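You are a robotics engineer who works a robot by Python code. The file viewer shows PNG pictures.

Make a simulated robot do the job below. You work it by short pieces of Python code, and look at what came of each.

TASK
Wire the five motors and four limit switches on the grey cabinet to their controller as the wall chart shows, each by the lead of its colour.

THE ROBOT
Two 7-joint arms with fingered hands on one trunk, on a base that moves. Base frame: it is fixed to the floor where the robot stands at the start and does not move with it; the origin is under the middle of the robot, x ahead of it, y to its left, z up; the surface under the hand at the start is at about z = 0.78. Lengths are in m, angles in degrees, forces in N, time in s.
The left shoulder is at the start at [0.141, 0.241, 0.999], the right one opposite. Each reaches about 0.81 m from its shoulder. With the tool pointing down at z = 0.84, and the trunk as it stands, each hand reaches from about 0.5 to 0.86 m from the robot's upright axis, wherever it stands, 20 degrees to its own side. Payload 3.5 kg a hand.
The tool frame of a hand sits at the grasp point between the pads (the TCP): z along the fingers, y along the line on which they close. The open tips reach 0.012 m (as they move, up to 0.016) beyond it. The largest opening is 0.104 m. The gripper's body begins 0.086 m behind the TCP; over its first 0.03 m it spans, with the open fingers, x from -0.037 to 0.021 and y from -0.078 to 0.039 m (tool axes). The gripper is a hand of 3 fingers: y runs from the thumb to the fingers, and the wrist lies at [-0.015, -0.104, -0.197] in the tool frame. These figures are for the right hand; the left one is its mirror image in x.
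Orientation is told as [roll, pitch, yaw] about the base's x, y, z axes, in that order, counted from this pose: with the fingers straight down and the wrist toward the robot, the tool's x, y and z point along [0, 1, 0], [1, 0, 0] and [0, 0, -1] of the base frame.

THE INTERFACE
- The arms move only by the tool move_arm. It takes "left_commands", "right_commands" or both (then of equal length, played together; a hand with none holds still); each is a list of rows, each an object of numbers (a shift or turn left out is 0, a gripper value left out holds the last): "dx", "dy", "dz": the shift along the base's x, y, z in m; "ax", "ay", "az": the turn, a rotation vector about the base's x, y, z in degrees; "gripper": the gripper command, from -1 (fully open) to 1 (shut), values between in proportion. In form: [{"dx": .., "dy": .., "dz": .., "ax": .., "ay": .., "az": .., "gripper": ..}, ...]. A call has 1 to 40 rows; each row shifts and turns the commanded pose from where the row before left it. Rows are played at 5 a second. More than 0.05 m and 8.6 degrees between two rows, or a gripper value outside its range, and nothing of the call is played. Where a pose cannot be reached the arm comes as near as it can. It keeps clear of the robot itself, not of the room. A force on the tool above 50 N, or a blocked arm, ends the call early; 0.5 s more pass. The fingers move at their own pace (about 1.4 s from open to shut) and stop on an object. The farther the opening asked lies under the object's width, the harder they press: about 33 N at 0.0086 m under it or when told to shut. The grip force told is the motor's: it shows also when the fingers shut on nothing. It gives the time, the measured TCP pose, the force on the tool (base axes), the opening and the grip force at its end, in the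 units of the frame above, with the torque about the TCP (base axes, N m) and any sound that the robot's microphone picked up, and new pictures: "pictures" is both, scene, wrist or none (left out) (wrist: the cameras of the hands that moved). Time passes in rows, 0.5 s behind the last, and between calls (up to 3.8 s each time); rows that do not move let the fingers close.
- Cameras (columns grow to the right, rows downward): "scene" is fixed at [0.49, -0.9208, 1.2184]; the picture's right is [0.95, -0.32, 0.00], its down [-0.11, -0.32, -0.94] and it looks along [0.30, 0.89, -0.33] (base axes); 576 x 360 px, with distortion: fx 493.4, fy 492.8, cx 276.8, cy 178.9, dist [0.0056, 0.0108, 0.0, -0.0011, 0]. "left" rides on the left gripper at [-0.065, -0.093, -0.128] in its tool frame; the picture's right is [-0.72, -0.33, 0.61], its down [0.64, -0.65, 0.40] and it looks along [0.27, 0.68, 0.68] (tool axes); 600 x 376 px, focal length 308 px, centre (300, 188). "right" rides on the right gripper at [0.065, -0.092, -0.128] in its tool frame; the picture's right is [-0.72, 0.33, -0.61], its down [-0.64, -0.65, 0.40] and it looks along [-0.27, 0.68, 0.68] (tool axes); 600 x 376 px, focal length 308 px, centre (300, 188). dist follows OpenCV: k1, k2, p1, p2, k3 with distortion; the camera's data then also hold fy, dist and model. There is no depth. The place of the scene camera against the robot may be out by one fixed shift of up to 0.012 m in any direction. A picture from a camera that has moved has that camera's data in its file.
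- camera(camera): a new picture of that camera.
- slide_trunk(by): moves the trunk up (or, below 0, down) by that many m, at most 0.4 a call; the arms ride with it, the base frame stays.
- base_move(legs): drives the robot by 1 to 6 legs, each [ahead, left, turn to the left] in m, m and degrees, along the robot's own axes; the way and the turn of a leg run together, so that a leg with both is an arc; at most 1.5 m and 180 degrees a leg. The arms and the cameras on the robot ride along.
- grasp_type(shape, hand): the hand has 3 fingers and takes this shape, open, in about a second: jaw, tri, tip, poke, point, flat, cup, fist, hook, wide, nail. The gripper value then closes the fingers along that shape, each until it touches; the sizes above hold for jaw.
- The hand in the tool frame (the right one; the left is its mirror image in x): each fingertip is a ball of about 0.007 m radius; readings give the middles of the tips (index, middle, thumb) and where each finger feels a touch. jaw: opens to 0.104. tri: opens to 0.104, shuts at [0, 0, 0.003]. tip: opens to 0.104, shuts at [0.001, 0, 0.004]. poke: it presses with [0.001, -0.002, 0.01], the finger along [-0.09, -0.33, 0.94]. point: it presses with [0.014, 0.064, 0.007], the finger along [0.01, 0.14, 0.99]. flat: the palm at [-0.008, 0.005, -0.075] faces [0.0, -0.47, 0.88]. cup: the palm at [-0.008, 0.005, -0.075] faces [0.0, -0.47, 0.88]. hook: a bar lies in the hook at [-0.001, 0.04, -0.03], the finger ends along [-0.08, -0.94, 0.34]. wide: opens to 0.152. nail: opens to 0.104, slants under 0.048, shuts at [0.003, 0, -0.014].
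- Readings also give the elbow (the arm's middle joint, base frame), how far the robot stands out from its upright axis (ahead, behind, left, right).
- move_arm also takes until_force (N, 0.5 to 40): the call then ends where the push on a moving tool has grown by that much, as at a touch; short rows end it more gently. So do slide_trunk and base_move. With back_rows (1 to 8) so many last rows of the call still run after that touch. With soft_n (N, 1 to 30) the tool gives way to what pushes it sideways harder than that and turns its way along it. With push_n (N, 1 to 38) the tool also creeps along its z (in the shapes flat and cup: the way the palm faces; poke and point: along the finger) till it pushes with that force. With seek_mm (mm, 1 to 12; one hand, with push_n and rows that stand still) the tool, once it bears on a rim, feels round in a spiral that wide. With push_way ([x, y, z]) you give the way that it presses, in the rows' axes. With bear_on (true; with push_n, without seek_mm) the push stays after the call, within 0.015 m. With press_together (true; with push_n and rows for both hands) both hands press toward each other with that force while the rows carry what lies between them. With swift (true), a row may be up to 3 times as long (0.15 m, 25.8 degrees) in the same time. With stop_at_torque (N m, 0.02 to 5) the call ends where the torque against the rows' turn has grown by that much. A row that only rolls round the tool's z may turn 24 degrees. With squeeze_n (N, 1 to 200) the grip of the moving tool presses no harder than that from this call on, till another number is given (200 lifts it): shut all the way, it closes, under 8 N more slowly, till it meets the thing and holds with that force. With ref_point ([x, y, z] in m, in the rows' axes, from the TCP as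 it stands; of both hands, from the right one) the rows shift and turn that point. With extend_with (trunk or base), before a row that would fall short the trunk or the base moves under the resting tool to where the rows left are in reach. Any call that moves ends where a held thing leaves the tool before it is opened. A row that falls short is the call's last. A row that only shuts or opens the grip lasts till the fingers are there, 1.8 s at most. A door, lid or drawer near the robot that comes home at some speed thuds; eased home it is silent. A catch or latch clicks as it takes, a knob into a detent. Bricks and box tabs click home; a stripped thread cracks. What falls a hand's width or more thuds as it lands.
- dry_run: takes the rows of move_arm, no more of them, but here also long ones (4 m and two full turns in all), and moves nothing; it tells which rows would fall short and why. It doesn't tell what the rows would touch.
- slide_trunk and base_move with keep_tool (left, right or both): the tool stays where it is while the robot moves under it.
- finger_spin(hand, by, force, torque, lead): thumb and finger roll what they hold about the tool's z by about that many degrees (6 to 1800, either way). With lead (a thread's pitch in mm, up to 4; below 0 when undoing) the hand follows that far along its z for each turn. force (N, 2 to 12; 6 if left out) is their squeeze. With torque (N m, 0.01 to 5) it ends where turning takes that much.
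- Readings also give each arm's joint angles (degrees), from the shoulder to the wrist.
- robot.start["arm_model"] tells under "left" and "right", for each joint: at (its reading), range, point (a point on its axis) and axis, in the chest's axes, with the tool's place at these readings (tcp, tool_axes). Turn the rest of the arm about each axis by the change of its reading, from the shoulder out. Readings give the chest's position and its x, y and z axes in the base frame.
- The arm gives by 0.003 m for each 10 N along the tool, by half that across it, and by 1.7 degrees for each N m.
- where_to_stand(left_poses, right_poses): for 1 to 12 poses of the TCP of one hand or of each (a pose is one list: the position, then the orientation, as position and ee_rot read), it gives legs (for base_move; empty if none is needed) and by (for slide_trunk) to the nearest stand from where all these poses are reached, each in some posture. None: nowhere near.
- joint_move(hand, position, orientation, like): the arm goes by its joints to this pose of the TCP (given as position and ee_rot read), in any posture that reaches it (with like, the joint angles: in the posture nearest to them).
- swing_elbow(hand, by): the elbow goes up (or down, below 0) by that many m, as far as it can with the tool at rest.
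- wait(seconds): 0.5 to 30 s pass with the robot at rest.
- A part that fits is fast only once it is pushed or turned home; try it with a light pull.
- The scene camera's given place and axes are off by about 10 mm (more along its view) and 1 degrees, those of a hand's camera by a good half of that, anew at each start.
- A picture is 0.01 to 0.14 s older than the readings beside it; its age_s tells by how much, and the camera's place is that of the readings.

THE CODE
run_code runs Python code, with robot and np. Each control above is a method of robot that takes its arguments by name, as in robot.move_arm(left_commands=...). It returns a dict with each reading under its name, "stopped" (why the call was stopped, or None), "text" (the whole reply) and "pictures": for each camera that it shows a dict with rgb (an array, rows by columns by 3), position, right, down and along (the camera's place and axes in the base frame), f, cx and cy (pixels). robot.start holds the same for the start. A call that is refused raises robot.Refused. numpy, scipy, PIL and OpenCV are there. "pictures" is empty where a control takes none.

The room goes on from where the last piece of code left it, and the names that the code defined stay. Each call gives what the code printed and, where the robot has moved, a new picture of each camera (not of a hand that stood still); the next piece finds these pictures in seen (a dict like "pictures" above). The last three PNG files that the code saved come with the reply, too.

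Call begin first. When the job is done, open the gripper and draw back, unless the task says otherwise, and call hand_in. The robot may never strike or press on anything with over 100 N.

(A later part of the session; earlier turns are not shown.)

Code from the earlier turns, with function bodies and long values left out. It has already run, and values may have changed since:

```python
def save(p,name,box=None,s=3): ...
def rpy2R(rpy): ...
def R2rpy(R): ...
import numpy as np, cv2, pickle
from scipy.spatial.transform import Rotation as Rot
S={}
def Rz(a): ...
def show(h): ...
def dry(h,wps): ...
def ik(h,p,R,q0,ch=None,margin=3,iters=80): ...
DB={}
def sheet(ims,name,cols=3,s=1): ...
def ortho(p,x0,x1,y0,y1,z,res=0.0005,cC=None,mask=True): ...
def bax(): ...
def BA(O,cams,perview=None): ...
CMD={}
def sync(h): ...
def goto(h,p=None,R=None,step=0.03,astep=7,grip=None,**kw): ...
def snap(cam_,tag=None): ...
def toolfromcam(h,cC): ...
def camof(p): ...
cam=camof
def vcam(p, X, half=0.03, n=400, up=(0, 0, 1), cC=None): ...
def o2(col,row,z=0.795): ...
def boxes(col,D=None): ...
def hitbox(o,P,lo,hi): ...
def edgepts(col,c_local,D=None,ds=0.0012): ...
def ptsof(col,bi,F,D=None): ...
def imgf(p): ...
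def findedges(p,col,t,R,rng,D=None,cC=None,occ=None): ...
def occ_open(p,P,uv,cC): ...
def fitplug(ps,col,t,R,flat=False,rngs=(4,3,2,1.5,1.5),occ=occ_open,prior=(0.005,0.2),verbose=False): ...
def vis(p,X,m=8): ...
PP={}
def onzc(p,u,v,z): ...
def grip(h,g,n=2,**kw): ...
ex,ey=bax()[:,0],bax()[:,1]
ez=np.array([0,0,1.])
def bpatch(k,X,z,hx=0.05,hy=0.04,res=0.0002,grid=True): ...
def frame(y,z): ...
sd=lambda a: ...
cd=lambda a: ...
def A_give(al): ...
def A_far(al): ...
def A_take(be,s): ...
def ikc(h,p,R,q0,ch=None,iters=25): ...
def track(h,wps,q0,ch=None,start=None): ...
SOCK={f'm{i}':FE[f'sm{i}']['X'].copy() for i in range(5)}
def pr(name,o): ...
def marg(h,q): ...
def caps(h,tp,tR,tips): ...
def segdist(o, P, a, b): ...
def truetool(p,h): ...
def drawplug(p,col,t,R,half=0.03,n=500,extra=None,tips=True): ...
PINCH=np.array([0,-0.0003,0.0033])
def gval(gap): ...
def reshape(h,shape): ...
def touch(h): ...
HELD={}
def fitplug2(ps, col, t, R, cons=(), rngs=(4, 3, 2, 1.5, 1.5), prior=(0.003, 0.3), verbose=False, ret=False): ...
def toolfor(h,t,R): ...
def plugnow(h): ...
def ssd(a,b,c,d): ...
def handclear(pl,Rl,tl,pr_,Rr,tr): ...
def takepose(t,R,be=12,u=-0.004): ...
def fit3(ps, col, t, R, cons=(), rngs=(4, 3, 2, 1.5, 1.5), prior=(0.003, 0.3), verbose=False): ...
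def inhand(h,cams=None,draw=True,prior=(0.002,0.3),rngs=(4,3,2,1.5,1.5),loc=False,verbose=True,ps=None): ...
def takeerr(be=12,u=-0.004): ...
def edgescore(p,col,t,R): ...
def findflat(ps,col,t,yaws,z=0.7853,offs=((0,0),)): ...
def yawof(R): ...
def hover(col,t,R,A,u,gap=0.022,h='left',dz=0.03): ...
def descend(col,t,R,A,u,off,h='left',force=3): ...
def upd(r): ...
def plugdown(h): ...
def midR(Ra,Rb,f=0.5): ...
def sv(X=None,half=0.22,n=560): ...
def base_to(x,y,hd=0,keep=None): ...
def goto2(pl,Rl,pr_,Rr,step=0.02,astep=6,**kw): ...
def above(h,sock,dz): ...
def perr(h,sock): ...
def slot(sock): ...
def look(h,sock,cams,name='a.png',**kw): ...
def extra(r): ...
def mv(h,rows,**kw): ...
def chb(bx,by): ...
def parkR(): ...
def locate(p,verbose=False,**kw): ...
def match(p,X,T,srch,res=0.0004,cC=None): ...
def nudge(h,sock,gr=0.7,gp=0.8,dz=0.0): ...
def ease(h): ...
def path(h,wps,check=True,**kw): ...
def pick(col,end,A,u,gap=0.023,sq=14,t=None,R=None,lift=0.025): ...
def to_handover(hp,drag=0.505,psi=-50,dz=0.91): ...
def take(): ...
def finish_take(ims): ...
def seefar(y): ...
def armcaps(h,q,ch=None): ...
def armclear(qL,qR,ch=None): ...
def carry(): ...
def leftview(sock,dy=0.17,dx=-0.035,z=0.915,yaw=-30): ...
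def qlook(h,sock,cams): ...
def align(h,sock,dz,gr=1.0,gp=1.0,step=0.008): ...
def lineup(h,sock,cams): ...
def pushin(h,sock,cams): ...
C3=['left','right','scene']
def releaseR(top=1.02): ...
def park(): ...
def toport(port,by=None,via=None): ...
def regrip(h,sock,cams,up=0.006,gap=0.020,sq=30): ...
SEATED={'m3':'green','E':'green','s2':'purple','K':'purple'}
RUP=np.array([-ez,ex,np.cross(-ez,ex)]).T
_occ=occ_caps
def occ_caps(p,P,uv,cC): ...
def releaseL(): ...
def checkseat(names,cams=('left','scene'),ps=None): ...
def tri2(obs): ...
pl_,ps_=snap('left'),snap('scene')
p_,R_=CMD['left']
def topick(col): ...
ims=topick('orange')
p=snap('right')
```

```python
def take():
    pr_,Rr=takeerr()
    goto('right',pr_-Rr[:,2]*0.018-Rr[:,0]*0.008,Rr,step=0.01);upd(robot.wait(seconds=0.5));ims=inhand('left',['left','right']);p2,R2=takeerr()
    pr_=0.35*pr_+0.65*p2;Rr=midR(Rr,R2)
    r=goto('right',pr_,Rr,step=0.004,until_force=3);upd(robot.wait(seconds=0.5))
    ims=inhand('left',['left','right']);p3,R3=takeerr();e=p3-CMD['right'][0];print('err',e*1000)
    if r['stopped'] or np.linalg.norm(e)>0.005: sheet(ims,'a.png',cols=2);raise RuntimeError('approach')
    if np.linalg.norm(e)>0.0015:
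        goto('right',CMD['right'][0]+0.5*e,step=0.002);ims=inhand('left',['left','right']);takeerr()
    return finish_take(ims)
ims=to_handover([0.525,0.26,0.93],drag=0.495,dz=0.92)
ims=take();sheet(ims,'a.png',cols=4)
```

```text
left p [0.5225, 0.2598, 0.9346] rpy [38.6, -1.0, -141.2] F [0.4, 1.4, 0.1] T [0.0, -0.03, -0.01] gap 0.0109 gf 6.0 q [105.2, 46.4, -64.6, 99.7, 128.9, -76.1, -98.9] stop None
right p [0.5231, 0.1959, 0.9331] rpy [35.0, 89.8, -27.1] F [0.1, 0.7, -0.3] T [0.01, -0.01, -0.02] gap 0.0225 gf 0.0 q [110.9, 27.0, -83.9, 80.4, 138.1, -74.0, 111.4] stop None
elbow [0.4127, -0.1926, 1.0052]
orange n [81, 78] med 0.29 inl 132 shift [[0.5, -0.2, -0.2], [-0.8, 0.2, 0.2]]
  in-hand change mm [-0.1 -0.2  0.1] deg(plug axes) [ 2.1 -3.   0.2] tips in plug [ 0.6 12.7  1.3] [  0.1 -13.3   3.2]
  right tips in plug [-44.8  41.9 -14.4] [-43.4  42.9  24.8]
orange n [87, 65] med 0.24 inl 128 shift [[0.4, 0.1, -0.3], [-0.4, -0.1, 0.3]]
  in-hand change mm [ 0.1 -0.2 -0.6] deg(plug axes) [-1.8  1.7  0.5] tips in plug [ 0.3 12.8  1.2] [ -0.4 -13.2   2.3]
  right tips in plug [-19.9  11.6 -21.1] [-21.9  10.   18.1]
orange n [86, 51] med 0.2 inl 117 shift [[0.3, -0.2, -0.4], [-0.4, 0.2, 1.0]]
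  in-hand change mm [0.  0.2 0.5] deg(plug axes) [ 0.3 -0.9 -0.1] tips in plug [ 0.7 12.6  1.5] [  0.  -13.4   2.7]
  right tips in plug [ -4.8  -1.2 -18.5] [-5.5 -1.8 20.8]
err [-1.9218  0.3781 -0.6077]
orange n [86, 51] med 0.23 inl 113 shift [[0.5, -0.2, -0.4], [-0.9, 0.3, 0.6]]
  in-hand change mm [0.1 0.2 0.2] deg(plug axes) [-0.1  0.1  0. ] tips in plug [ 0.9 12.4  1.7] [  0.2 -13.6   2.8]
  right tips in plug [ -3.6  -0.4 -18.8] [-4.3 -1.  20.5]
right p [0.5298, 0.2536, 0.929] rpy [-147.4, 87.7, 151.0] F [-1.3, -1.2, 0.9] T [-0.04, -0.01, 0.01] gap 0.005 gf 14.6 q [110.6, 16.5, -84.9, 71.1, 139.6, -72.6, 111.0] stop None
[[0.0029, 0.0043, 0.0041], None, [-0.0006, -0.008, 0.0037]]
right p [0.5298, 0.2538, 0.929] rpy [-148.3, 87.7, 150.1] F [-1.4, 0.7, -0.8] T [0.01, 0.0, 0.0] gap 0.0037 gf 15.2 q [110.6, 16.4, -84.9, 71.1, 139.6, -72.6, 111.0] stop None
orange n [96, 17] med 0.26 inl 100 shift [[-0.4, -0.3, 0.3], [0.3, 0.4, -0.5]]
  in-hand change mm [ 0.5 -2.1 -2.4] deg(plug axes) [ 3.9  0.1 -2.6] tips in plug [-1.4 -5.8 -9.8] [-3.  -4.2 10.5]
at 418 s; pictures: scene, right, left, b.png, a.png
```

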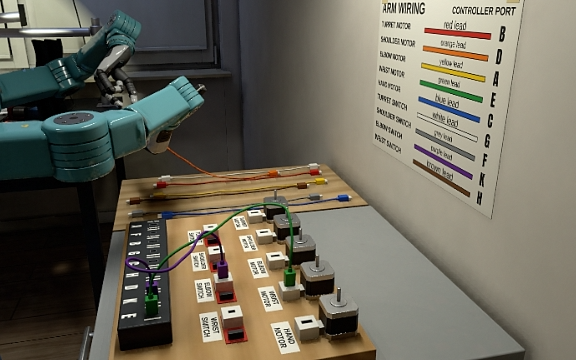

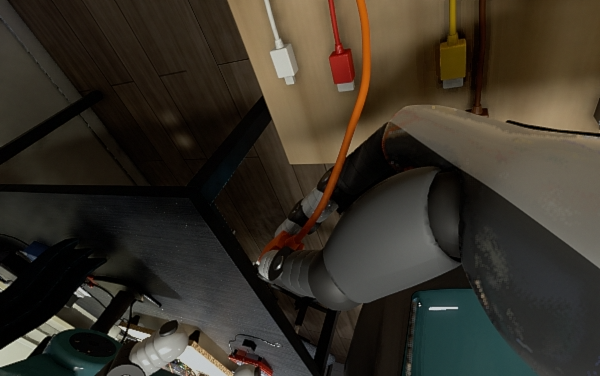

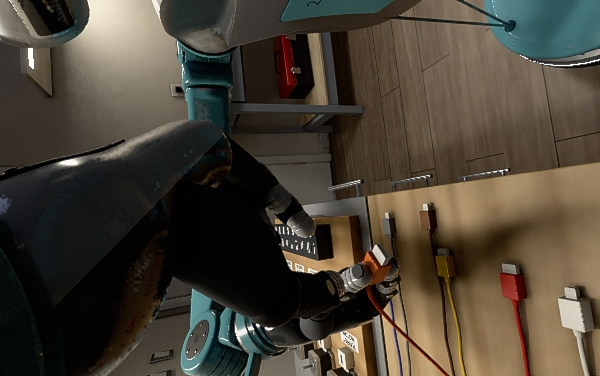

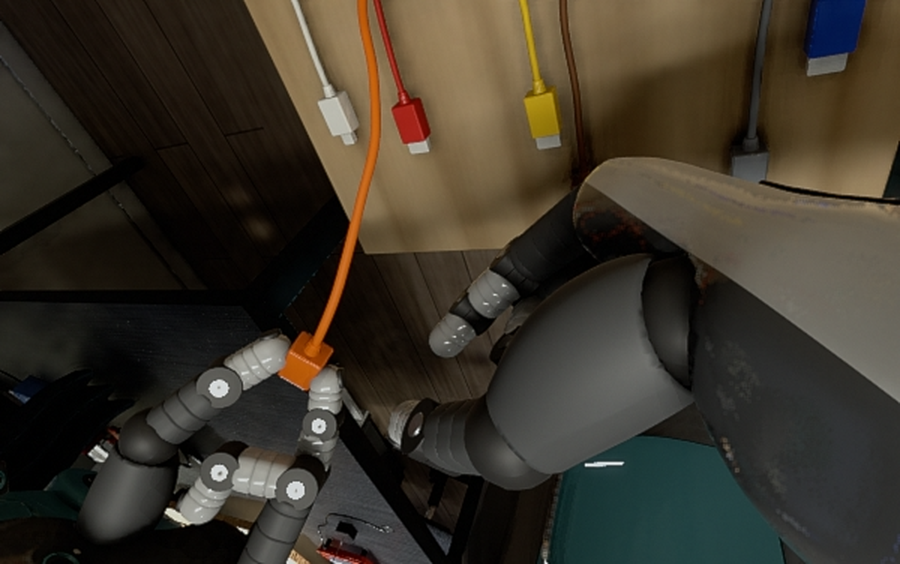

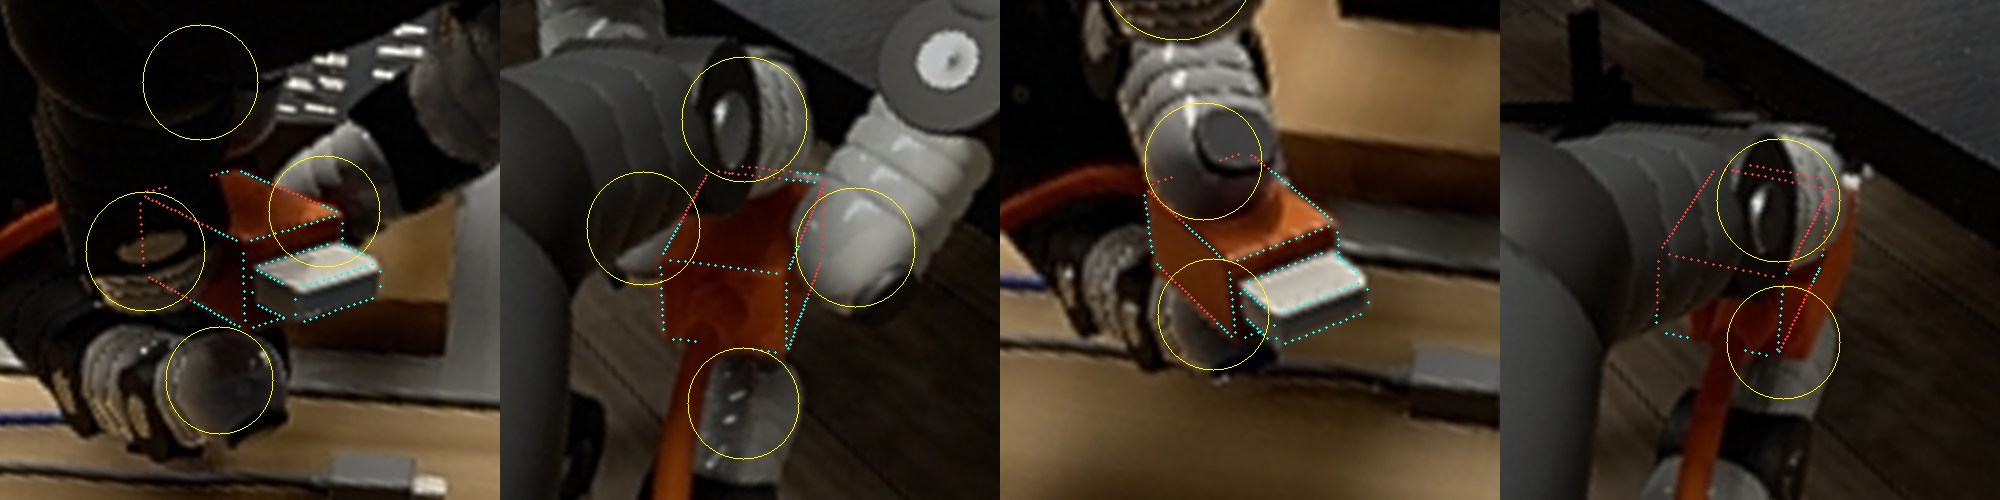

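```python
_inhand=inhand
def inhandM(h,cams=None,loc=False,span=0.003,verbose=True):
    H=HELD[h];ps=[snap(c) for c in (cams or [h])]
    if loc:
        for p in ps:
            if p['cam']!='scene':locate(p)
    t0,R0_=H['t'].copy(),H['R'].copy();res=[]
    for d in [(0,0,0),(1,0,0),(-1,0,0),(0,0,1),(0,0,-1),(0,1,0),(0,-1,0)]:
        H['t'],H['R']=t0+span*np.array(d),R0_.copy();_inhand(h,ps=ps,draw=False,verbose=False,prior=(0.003,0.2))
        t,R=H['last'][:2];sc=[edgescore(p,H['col'],t-dd,R) for p,dd in zip(ps,H['D'])]
        res.append((np.mean(sc)-1000*np.abs(H['D']).max()*0.3,H['t'].copy(),H['R'].copy()))
    res.sort(key=lambda r:-r[0]);H['t'],H['R']=res[0][1:]
    if verbose:print('multi',[round(r[0],1) for r in res],'moved',((H['t']-t0)*1000).round(1))
    return _inhand(h,ps=ps,rngs=(2,1.5),verbose=verbose)
print(S['right_fingertips'])
ims=inhandM('right',['left','right']);sheet(ims,'a.png',cols=2)
```

```text
[[0.0046, 0.0082, 0.0045], [-0.0072, -0.0031, -0.0578], [0.0044, -0.0122, 0.0029]]
multi [np.float64(12.5), np.float64(10.5), np.float64(10.4), np.float64(10.3), np.float64(10.3), np.float64(8.4), np.float64(5.7)] moved [3.2 0.1 1.2]
orange n [104, 47] med 0.26 inl 127 shift [[1.5, -0.0, -0.0], [-0.3, 0.0, 0.0]]
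  in-hand change mm [-0.  0.  0.] deg(plug axes) [-0.  -0.2 -0. ] tips in plug [-2.5 -2.3 -9.8] [-3.2 -1.  10.6]
at 418 s; pictures: a.png
```

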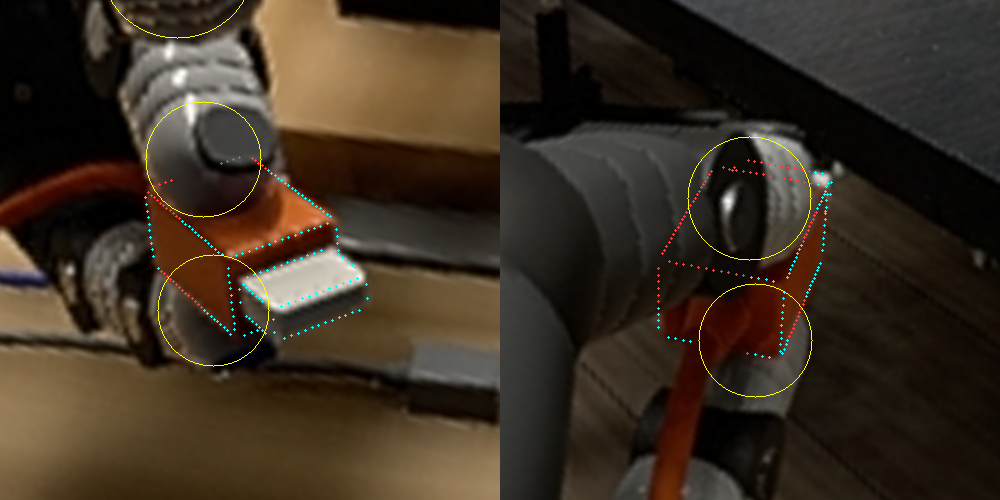

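```python
def inhand(h,*a,**k):
    H=HELD[h];m=(np.array(S[h+'_fingertips'][0])+np.array(S[h+'_fingertips'][2]))/2
    if 'mid' in H and np.linalg.norm(m-H['mid'])>0.0012:H['t']=H['t']+0.8*(m-H['mid'])
    H['mid']=m;return _inhand(h,*a,**k)
def finish_take(ims):
    H=HELD['left'];t,R=H['last'][:2];p=H['ps'][1];tt,tR=truetool(p,'right');tt=tt+H['D'][1]
    mv('right',[dict(gripper=1.0),dict(),dict()],squeeze_n=15);show('right');tc=touch('right');print(tc)
    d=np.linalg.norm(np.subtract(S['right_fingertips'][0],S['right_fingertips'][2]))
    if not(tc and tc[0] and tc[2] and 0.018<d<0.026): sheet(ims,'a.png',cols=2);raise RuntimeError('grip %f'%d)
    m0=(np.array(S['right_fingertips'][0])+np.array(S['right_fingertips'][2]))/2
    HELD['right']=dict(col=H['col'],t=tR.T@(t-tt),R=tR.T@R,ax=2)
    mv('left',[dict(gripper=gval(0.026)),dict()]);HELD.pop('left')
    pL,RL=CMD['left'];goto('left',pL-RL[:,2]*0.03,step=0.008);goto('left',pL-RL[:,2]*0.04+[0,0.01,0.02],step=0.01);upd(robot.wait(seconds=0.5));show('right')
    m=(np.array(S['right_fingertips'][0])+np.array(S['right_fingertips'][2]))/2;HELD['right']['t']+=0.8*(m-m0);HELD['right']['mid']=m
    return ims+inhandM('right',['left','right'])
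def clearpath(h,wps,minc=25):
    o='right' if h=='left' else 'left';q=np.array(S[h+'_joint angles']);p0,Ra=CMD[h];worst=(999,)
    for p,R in wps:
        for f in(0.25,0.5,0.75,1):
            q,e=ik(h,p0+(np.array(p)-p0)*f,midR(Ra,R,f),q)
            c=armclear(*( (q,S['right_joint angles']) if h=='left' else (S['left_joint angles'],q)));worst=min(worst,c)
        p0,Ra=np.array(p,float),R
    print('  arm clearance',worst)
    if worst[0]<minc:raise RuntimeError('arms close')
def seefar(y,by=None):
    Rf=Rz(0)@A_far(45);p_=CMD['left'][0]
    w=[(p_+[0.02,0.09,0.0],rpy2R([35,0,-115])),(np.array([0.64,p_[1]+0.07,0.93]),rpy2R([40,0,-95]))]
    clearpath('left',w);path('left',w)
    b=S['robot x, y, heading'];base_to(0.07,b[1]-0.03 if by is None else by,keep='both')
    w=[(np.array([0.76,y+0.03,0.865]),Rf)];clearpath('left',w);path('left',w);upd(robot.wait(seconds=0.5));show('left');show('right')
    p=snap('left');save(p,'b.png',s=2);return p
HELD['right']['mid']=(np.array(S['right_fingertips'][0])+np.array(S['right_fingertips'][2]))/2
p=seefar(0.245)
```

```text
arm clearance (51, 0, 3)
base [0.0715, 0.129, 0.2] None
  arm clearance (72, 9, 14)
left p [0.7616, 0.2739, 0.8639] rpy [44.7, -0.2, -90.1] F [-0.3, -0.3, -0.3] T [0.0, 0.03, -0.01] gap 0.0283 gf 0.1 q [101.4, 47.3, -75.5, 99.2, 81.4, -43.7, -53.5] stop None
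right p [0.5287, 0.2544, 0.9286] rpy [-148.4, 87.7, 150.1] F [0.3, -0.2, 0.3] T [0.0, 0.0, 0.0] gap 0.0041 gf 15.1 q [111.8, 20.2, -87.3, 94.1, 135.8, -57.1, 123.9] stop None
at 426 s; pictures: scene, left, b.png
```

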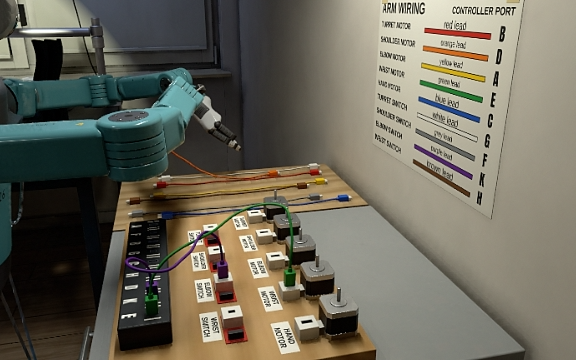

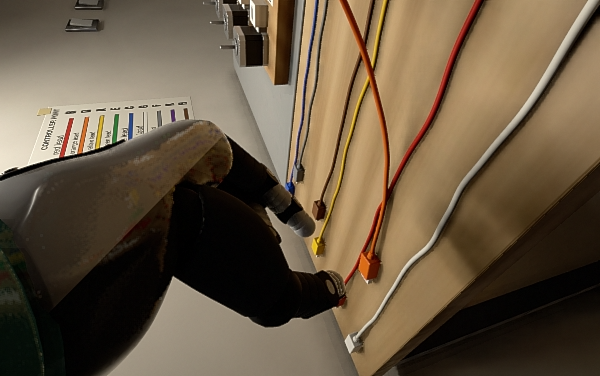

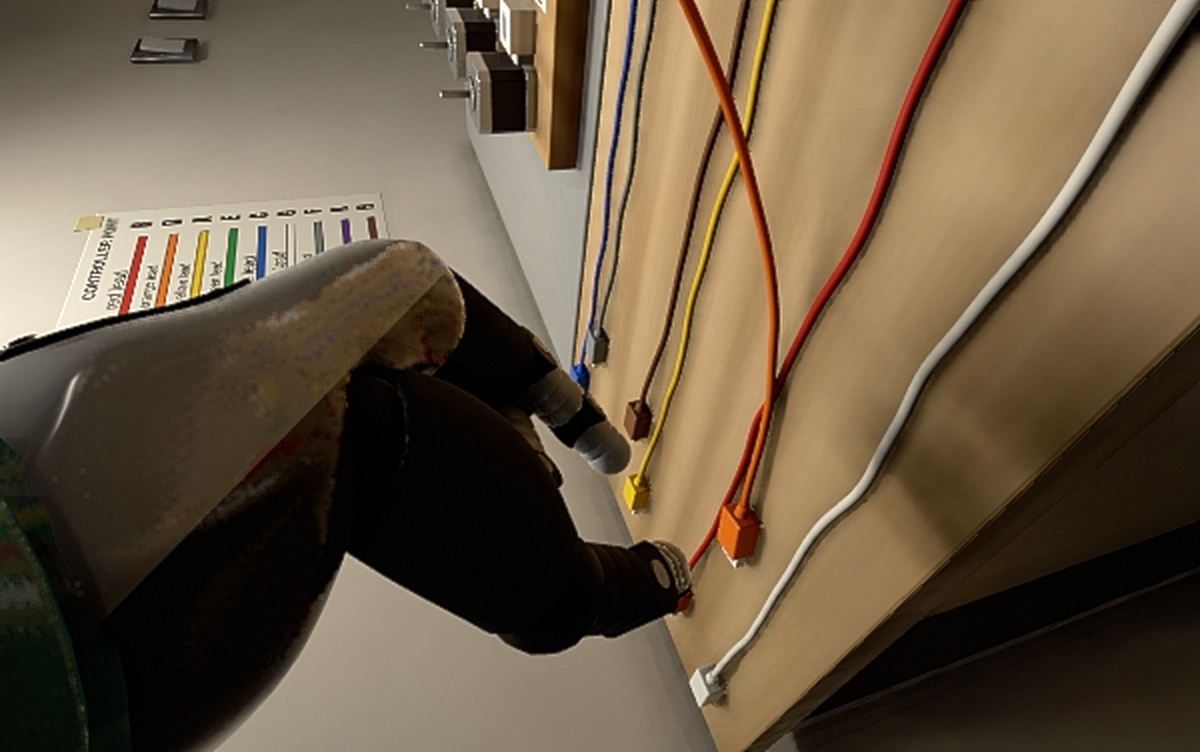

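```python
t,R=findflat([p],'orange',onzc(p,369,265,0.7865),(-10,5,20))
def topview(p,c,z=0.7818,h=0.08,res=0.00025):
    im=np.ascontiguousarray(ortho(p,c[0]-h,c[0]+h,c[1]-h,c[1]+h,z,res,cC=cam(p))[0])
    for k in range(-int(h/0.01),int(h/0.01)+1):
        for j in range(-int(h/0.01),int(h/0.01)+1):cv2.circle(im,(int((h+k*0.01)/res),int((h+j*0.01)/res)),3 if k==j==0 else 1,(0,255,255),-1)
    return im
sheet([topview(p,t),drawplug(p,'orange',t,R,0.04,640)],'a.png',cols=2)
```

```text
scores [np.float64(15.8), np.float64(15.8), np.float64(15.8)] [0.8579 0.2403 0.7853] 8.9
at 426 s; pictures: a.png
```

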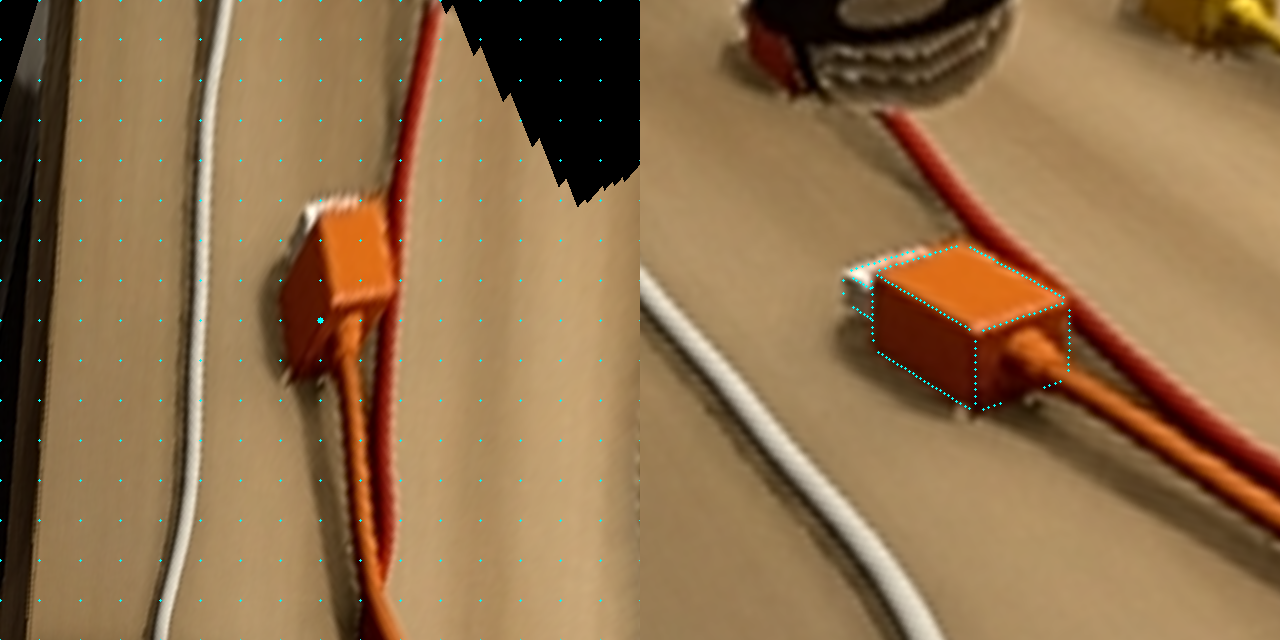

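```python
def sweep(x,y,dy,yaw=0,dx=0,al=45):
    Rs=Rz(yaw)@A_far(al);grip('left',gval(0.004),2)
    tg=np.array([x,y,0.7878])-Rs@PINCH
    path('left',[(tg+[0,0,0.04],Rs),(tg+[0,0,0.009],Rs)],step=0.015)
    mv('left',[dict(dz=-0.0012)]*11,until_force=2.5);show('left');p=snap('left')
    i=[vcam(p,CMD['left'][0],0.05,500)[0]]
    goto('left',CMD['left'][0]+[dx,dy,0.0003],step=0.003,until_force=6);show('left');i.append(vcam(snap('left'),CMD['left'][0],0.05,500)[0])
    goto('left',CMD['left'][0]+[0,0,0.04],step=0.01);return i
ims=sweep(0.897,0.242,-0.024)
path('left',[(t+[-0.03,0,0.06],R@A_far(50))]);grip('left',gval(0.022),2)
p=snap('left');t,R=findflat([p],'orange',t,(yawof(R),));ims.append(topview(p,t,h=0.0625));sheet(ims,'a.png')
```

```text
left p [0.896, 0.2421, 0.7914] rpy [44.7, -0.1, -90.1] F [-0.7, 0.1, 1.9] T [-0.02, -0.04, -0.04] gap 0.0041 gf 0.0 q [96.6, 18.1, -70.1, 45.5, 98.0, -42.2, -93.1] stop stopped in row 9 (left hand): the force on the tool changed by as much as was asked; the commanded pose now lies on the row's line, as far along as the tool got
left p [0.8963, 0.2189, 0.7919] rpy [44.7, -0.1, -90.1] F [0.4, 0.1, 0.1] T [0.0, 0.01, -0.01] gap 0.0041 gf 0.0 q [97.0, 15.1, -70.7, 44.3, 96.1, -41.3, -90.7] stop None
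scores [np.float64(15.0)] [0.8558 0.2414 0.7853] 9.5
at 439 s; pictures: scene, left, a.png
```

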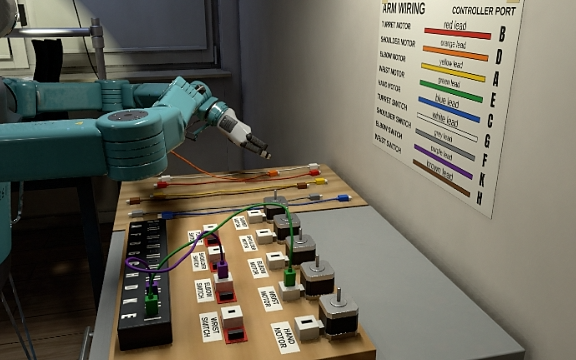

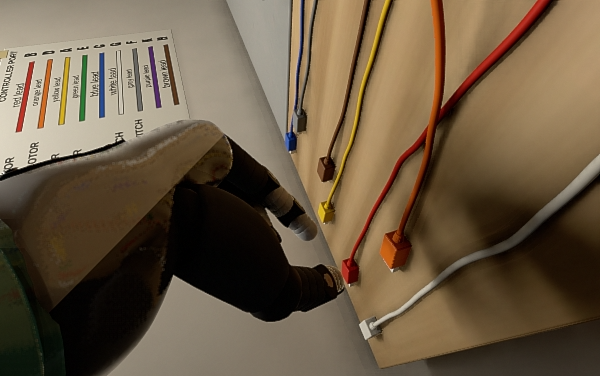

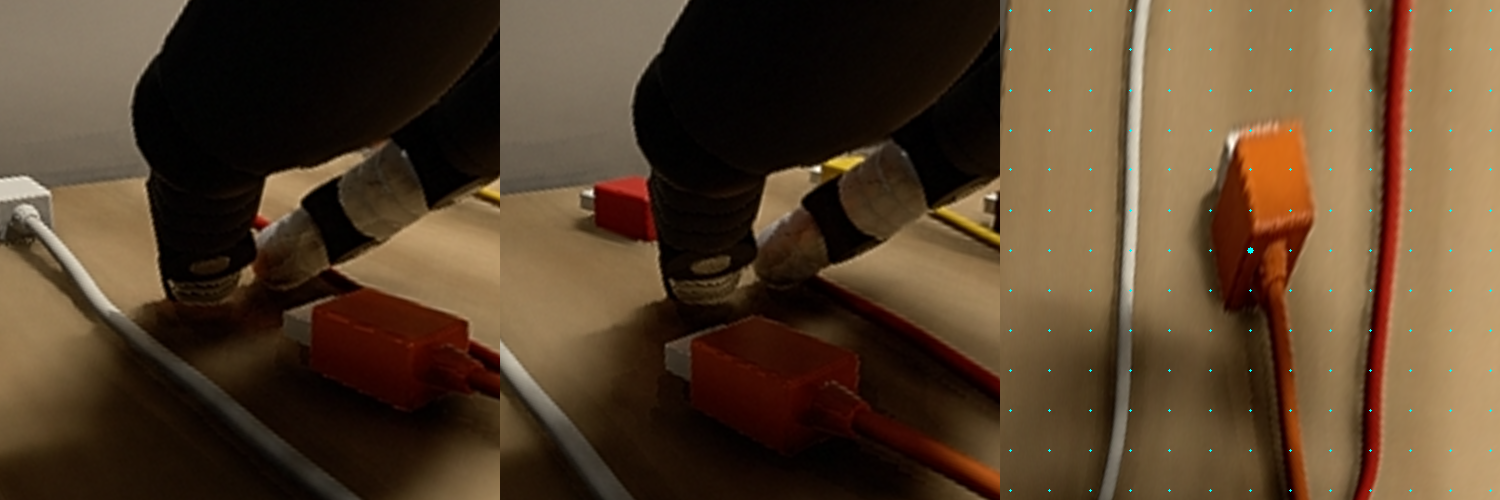

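```python
ims=pick('orange','f',A_far(50),-0.005,gap=0.021,sq=20,t=t,R=R);sheet(ims,'c.png')
ims=carry();sheet(ims,'b.png')
r=upd(robot.swing_elbow(hand='right',by=0.12));print(S['right_elbow'])
ims=inhand('right',['left','right'],loc=True)+inhandM('left',['left','right'],loc=True);sheet(ims,'a.png',cols=4)
```

```text
orange n [110] med 0.3
flat-prev [-1.9  1.4  0. ] yaw 9.5 free-flat [ 0.3 -0.2 -0.1] true-cmd [-0.9 -2.3 -1.6]
left p [0.848, 0.2409, 0.7891] rpy [50.2, 0.1, -80.2] F [0.5, 0.6, 1.4] T [0.01, 0.02, -0.01] gap 0.0215 gf 0.0 q [97.5, 31.5, -83.7, 79.1, 58.5, -30.8, -38.6] stop None
[None, None, [-0.0029, -0.0218, 0.012]]
tips z [np.float64(0.7862), np.float64(0.7877)]
left p [0.8466, 0.2415, 0.7909] rpy [50.2, 0.0, -80.2] F [0.0, 0.4, 2.1] T [0.0, -0.01, -0.01] gap 0.011 gf 12.0 q [97.4, 31.6, -83.7, 79.1, 58.5, -30.8, -38.6] stop None
left p [0.8484, 0.243, 0.8155] rpy [50.2, 0.1, -80.2] F [-0.2, 0.2, 0.2] T [0.02, 0.03, 0.02] gap 0.0111 gf 9.0 q [99.9, 32.0, -82.9, 79.9, 61.3, -33.2, -39.9] stop None
[[-0.0003, 0.0073, 0.0043], None, [0.0007, -0.0076, 0.0027]]
orange n [44] med 0.19 inl 41 shift [[0.0, 0.0, -0.0]]
  in-hand change mm [-1.8 -0.2 -2.2] deg(plug axes) [-0.2 -1.9  4.8] tips in plug [ -2.4 -12.1   0.7] [-0.6 12.1  2.8]
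(63, 9, 9)
(142, 2, 2)
(175, 2, 8)
(126, 0, 8)
left p [0.6314, 0.2806, 0.9496] rpy [-41.7, -4.5, -29.3] F [-0.9, -0.1, -0.2] T [0.03, -0.01, -0.01] gap 0.0119 gf 8.8 q [100.5, 59.4, -62.8, 103.1, 115.5, -58.6, 22.9] stop None
right p [0.631, 0.1005, 0.9599] rpy [9.2, -2.4, 88.0] F [0.5, -0.7, -0.9] T [-0.01, -0.02, 0.02] gap 0.0037 gf 14.9 q [111.7, 21.8, -63.3, 76.6, 112.5, -86.6, -25.1] stop None
[0.4675, -0.202, 1.1399]
locate left 15 med err 0.071 [-0.7 -0.2 -0. ] [0.01 0.1  0.05]
few 0
orange n [38, 58] med 0.21 inl 84 shift [[-0.0, -0.0, 0.0], [0.1, -0.0, -0.0]]
  in-hand change mm [ 0.2  1.  -0.3] deg(plug axes) [-17.9   1.8   3.3] tips in plug [-1.8 -0.8 -9. ] [-3.  -1.1 11.1]
multi [np.float64(16.7), np.float64(16.7), np.float64(16.7), np.float64(16.7), np.float64(16.7), np.float64(14.8), np.float64(12.2)] moved [-0.6 -0.2  0.2]
orange n [44, 89] med 0.28 inl 105 shift [[-0.0, -0.0, -0.0], [0.8, 0.2, 0.3]]
  in-hand change mm [-0.  0. -0.] deg(plug axes) [-0.   0.1 -0.1] tips in plug [ -2.1 -12.3   0.6] [-1.8 12.9  1.7]
at 463 s; pictures: scene, right, left, c.png, b.png, a.png
```

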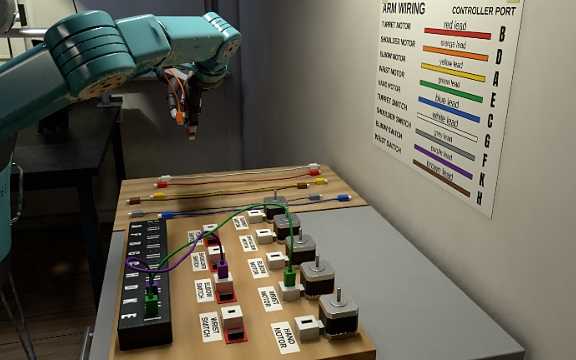

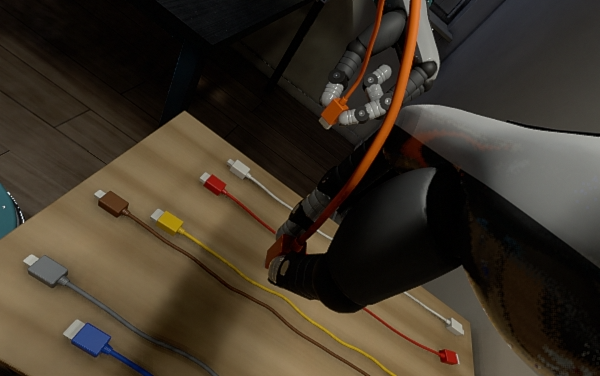

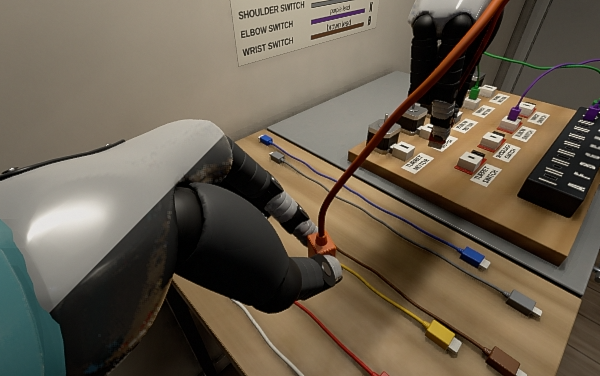

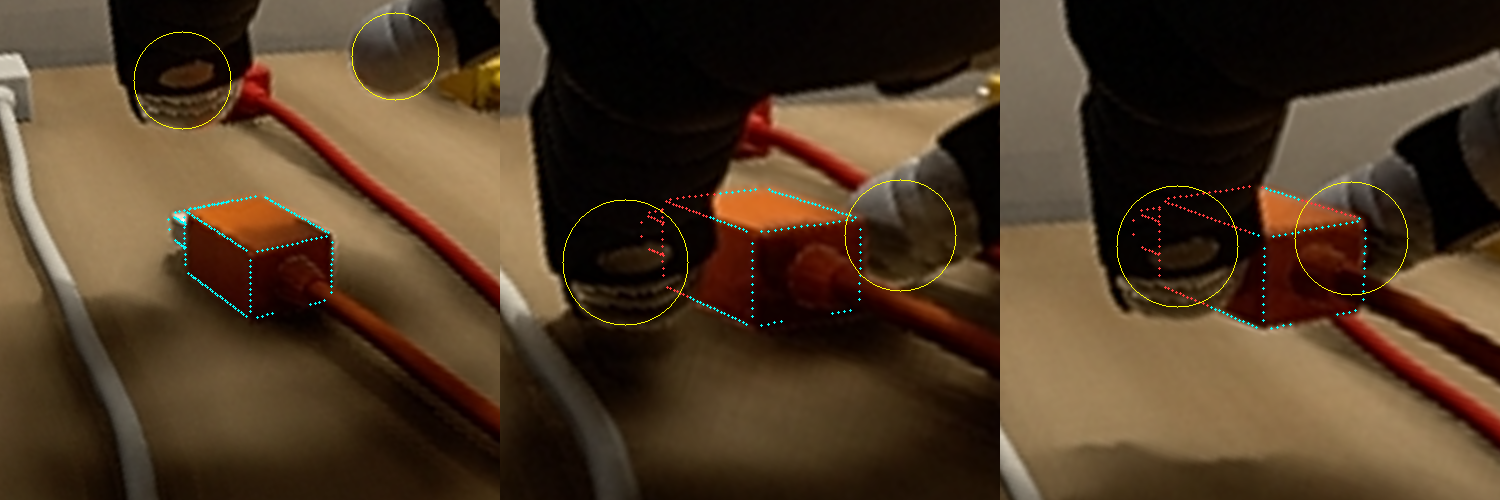

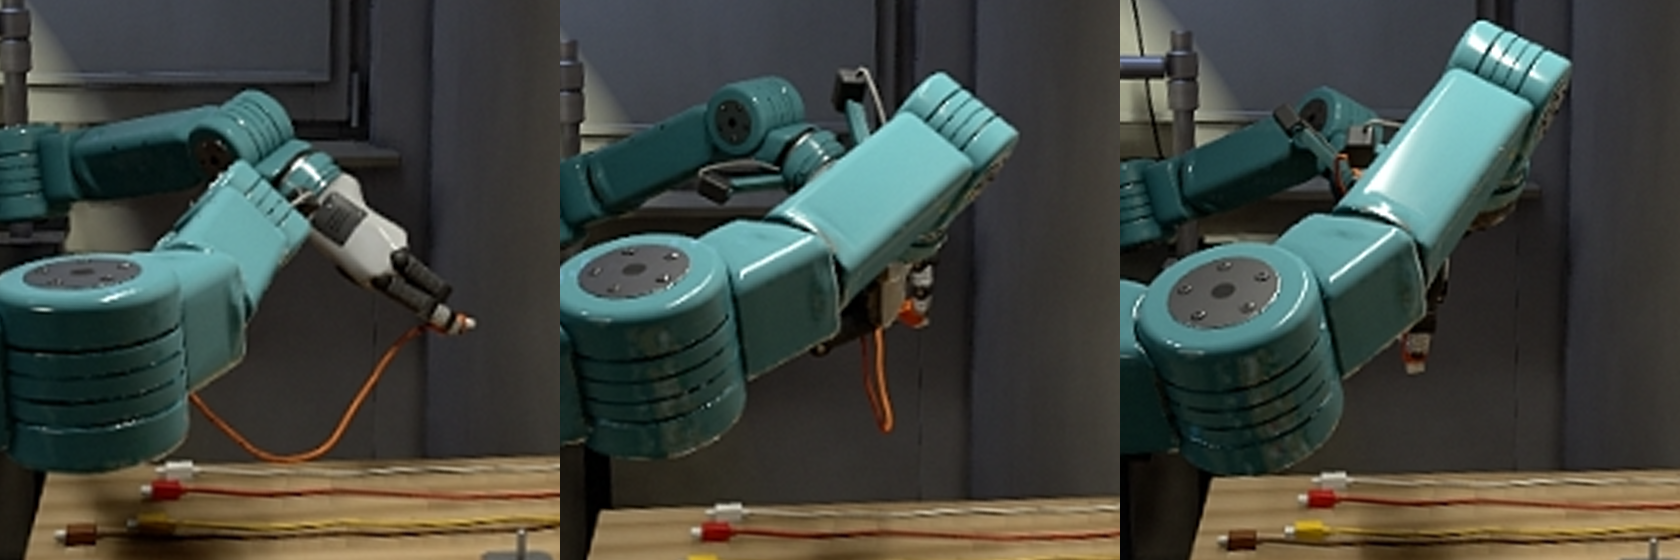

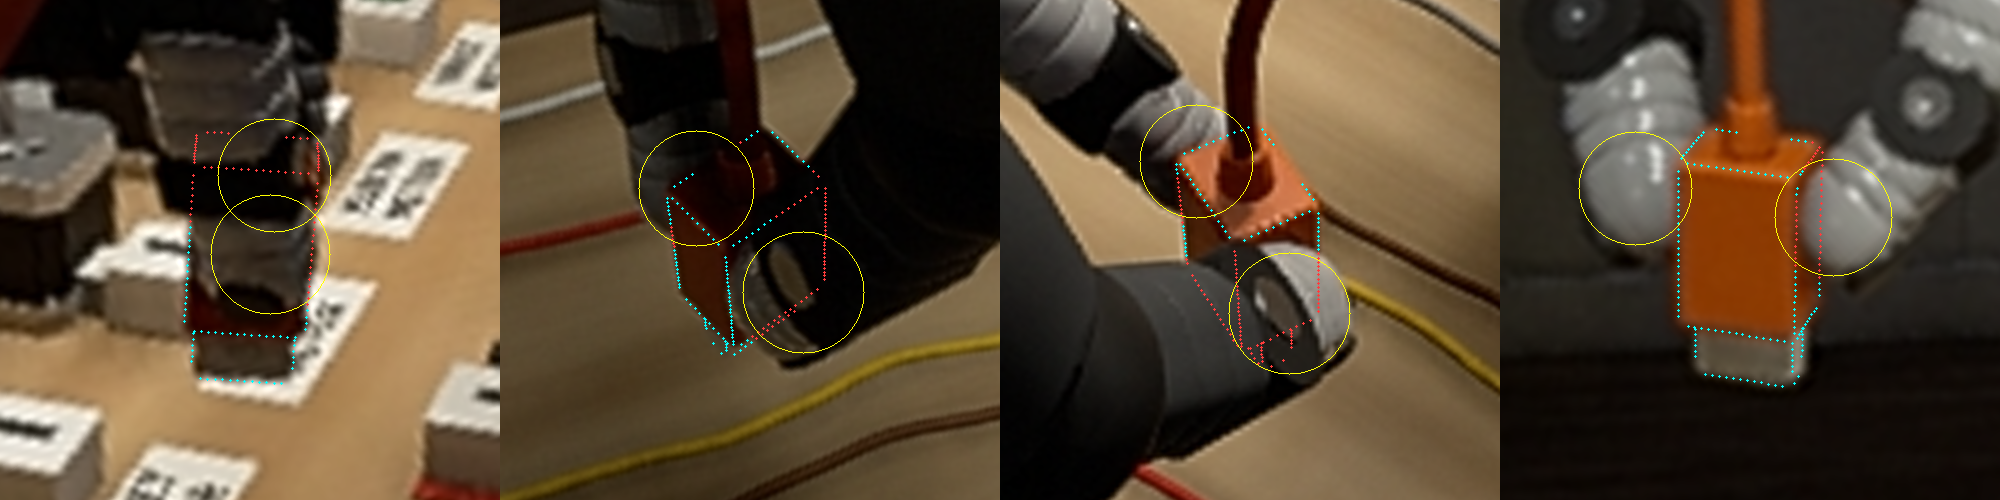

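```python
upd(robot.wait(seconds=1.0));show('right');print(S['right_fingertips'],touch('right'))
ims=inhandM('right',['left','right','scene'],loc=True);sheet(ims,'a.png')
print(HELD['right']['R'],R2rpy(above('right','m1',0)[1]))
```

```text
right p [0.632, 0.1, 0.9607] rpy [9.2, -2.4, 88.0] F [-0.6, -0.5, -0.3] T [0.03, 0.0, 0.0] gap 0.0041 gf 15.1 q [140.0, 22.9, -112.0, 76.5, 153.1, -65.0, -45.6] stop None
[[0.0028, 0.0077, 0.0055], [-0.0072, -0.0031, -0.0578], [-0.002, -0.0118, 0.0031]] [[0.0021, 0.0045, 0.0038], None, [0.0, -0.0069, 0.0035]]
multi [np.float64(12.8), np.float64(12.8), np.float64(12.7), np.float64(12.7), np.float64(12.7), np.float64(12.7), np.float64(10.3)] moved [-0.4  0.7  0.9]
orange n [50, 53, 85] med 0.21 inl 169 shift [[0.0, 0.0, 0.0], [-0.5, -0.2, -0.2], [-0.0, 0.0, 0.0]]
  in-hand change mm [-0.  0.  0.] deg(plug axes) [-0.  -0.5 -0.1] tips in plug [-3.  -1.2 -8.3] [-3.4 -1.7 12. ]
[[-0.2022 -0.9425 -0.2667]
 [-0.0526  0.2836 -0.9579]
 [ 0.9775 -0.1792 -0.107 ]] [11.6736 -3.0276 69.1817]
at 464 s; pictures: scene, a.png
```

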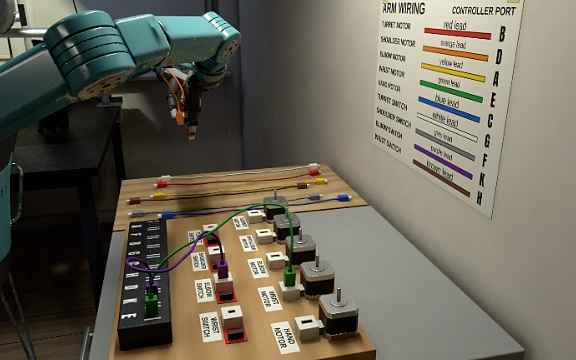

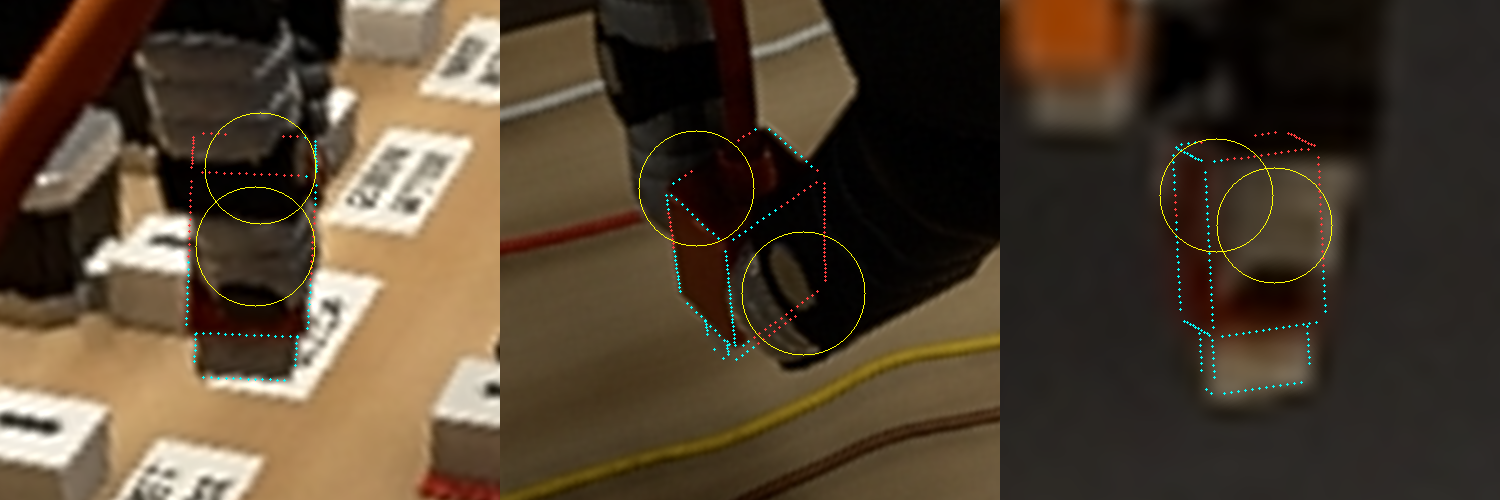

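```python
def todevice(sock,bx=None,by=None,dy=0.17,dx=-0.035,z=0.915,side=0.06,hi=0.035,yaw=-30):
    X=SOCK[sock]
    base_to(float(np.clip(X[0]-0.605,0.02,0.10)) if bx is None else bx,X[1]+0.175 if by is None else by);print('elbow',S['right_elbow'])
    pR,RR=above('right',sock,hi);pL,RL=leftview(sock,dy,dx,z,yaw)
    for h,w in(('left',[(pL+[0,side,0.02],RL),(pL,RL)]),('right',[(pR+[0,side,0.02],RR),(pR,RR),(pR-[0,0,hi+0.01],RR)])):
        tx=dry(h,w)
        if not tx.startswith('every'):raise RuntimeError(tx)
    goto2(pL+[0,side,0.02],RL,pR+[0,side,0.02],RR);ims=[sv(np.array([0.6,-0.22,0.93]),0.22,700)]
    r=goto2(pL,RL,pR,RR,step=0.01,until_force=5);upd(robot.wait(seconds=0.5));show('left');show('right');print('elbow',S['right_elbow'])
    ims.append(sv(np.array([0.6,-0.22,0.93]),0.22,700));sheet(ims,'b.png',cols=2)
    inhandM('right',C3,loc=True);return look('right',sock,C3)
ims=todevice('m1');sheet(ims,'a.png')
```

```text
base [0.1033, 0.0185, 0.6] None
elbow [0.4955, -0.3143, 1.1402]
left p [0.6814, 0.0131, 0.9129] rpy [-39.3, -4.0, -37.8] F [-0.2, 0.6, 0.0] T [-0.01, 0.0, -0.01] gap 0.0122 gf 9.3 q [102.7, 33.5, -71.7, 93.0, 103.6, -52.8, 28.1] stop None
right p [0.7149, -0.1582, 0.8808] rpy [11.6, -2.9, 69.1] F [-0.2, 0.0, 0.7] T [0.0, 0.03, -0.02] gap 0.0041 gf 14.8 q [127.2, 42.9, -107.4, 76.7, 138.8, -64.1, -42.4] stop None
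elbow [0.4711, -0.4057, 1.0677]
multi [np.float64(13.8), np.float64(13.8), np.float64(13.7), np.float64(13.7), np.float64(13.5), np.float64(13.5), np.float64(10.6)] moved [ 0.4 -0.6 -0.5]
orange n [64, 57, 56] med 0.23 inl 144 shift [[0.1, -0.0, 0.0], [-0.1, 0.0, -0.0], [0.0, -0.0, -0.1]]
  in-hand change mm [-0.  -0.1 -0. ] deg(plug axes) [0.  1.  0.3] tips in plug [-2.  -0.7 -8.9] [-3.8 -2.1 10.7]
locate left 32 med err 0.059 [-0.7  1.1 -0.8] [ 0.    0.02 -0.09]
locate right 12 med err 0.061 [0.1 1.4 1.2] [ 0.11 -0.01 -0.02]
orange n [62, 55, 58] med 0.21 inl 146 shift [[0.1, -0.0, 0.0], [-0.1, 0.0, -0.0], [0.0, -0.0, -0.1]]
  in-hand change mm [ 0.  -0.2 -0.1] deg(plug axes) [-0.6  1.4  0.4] tips in plug [-1.7 -0.5 -9.2] [-4.  -2.1 10.4]
  tongue tip vs m1 (ex,ey,z) mm [-0.  -0.2 33.8] tilt deg [ 4.5 -1.9  0. ]
at 472 s; pictures: scene, right, left, b.png, a.png
```

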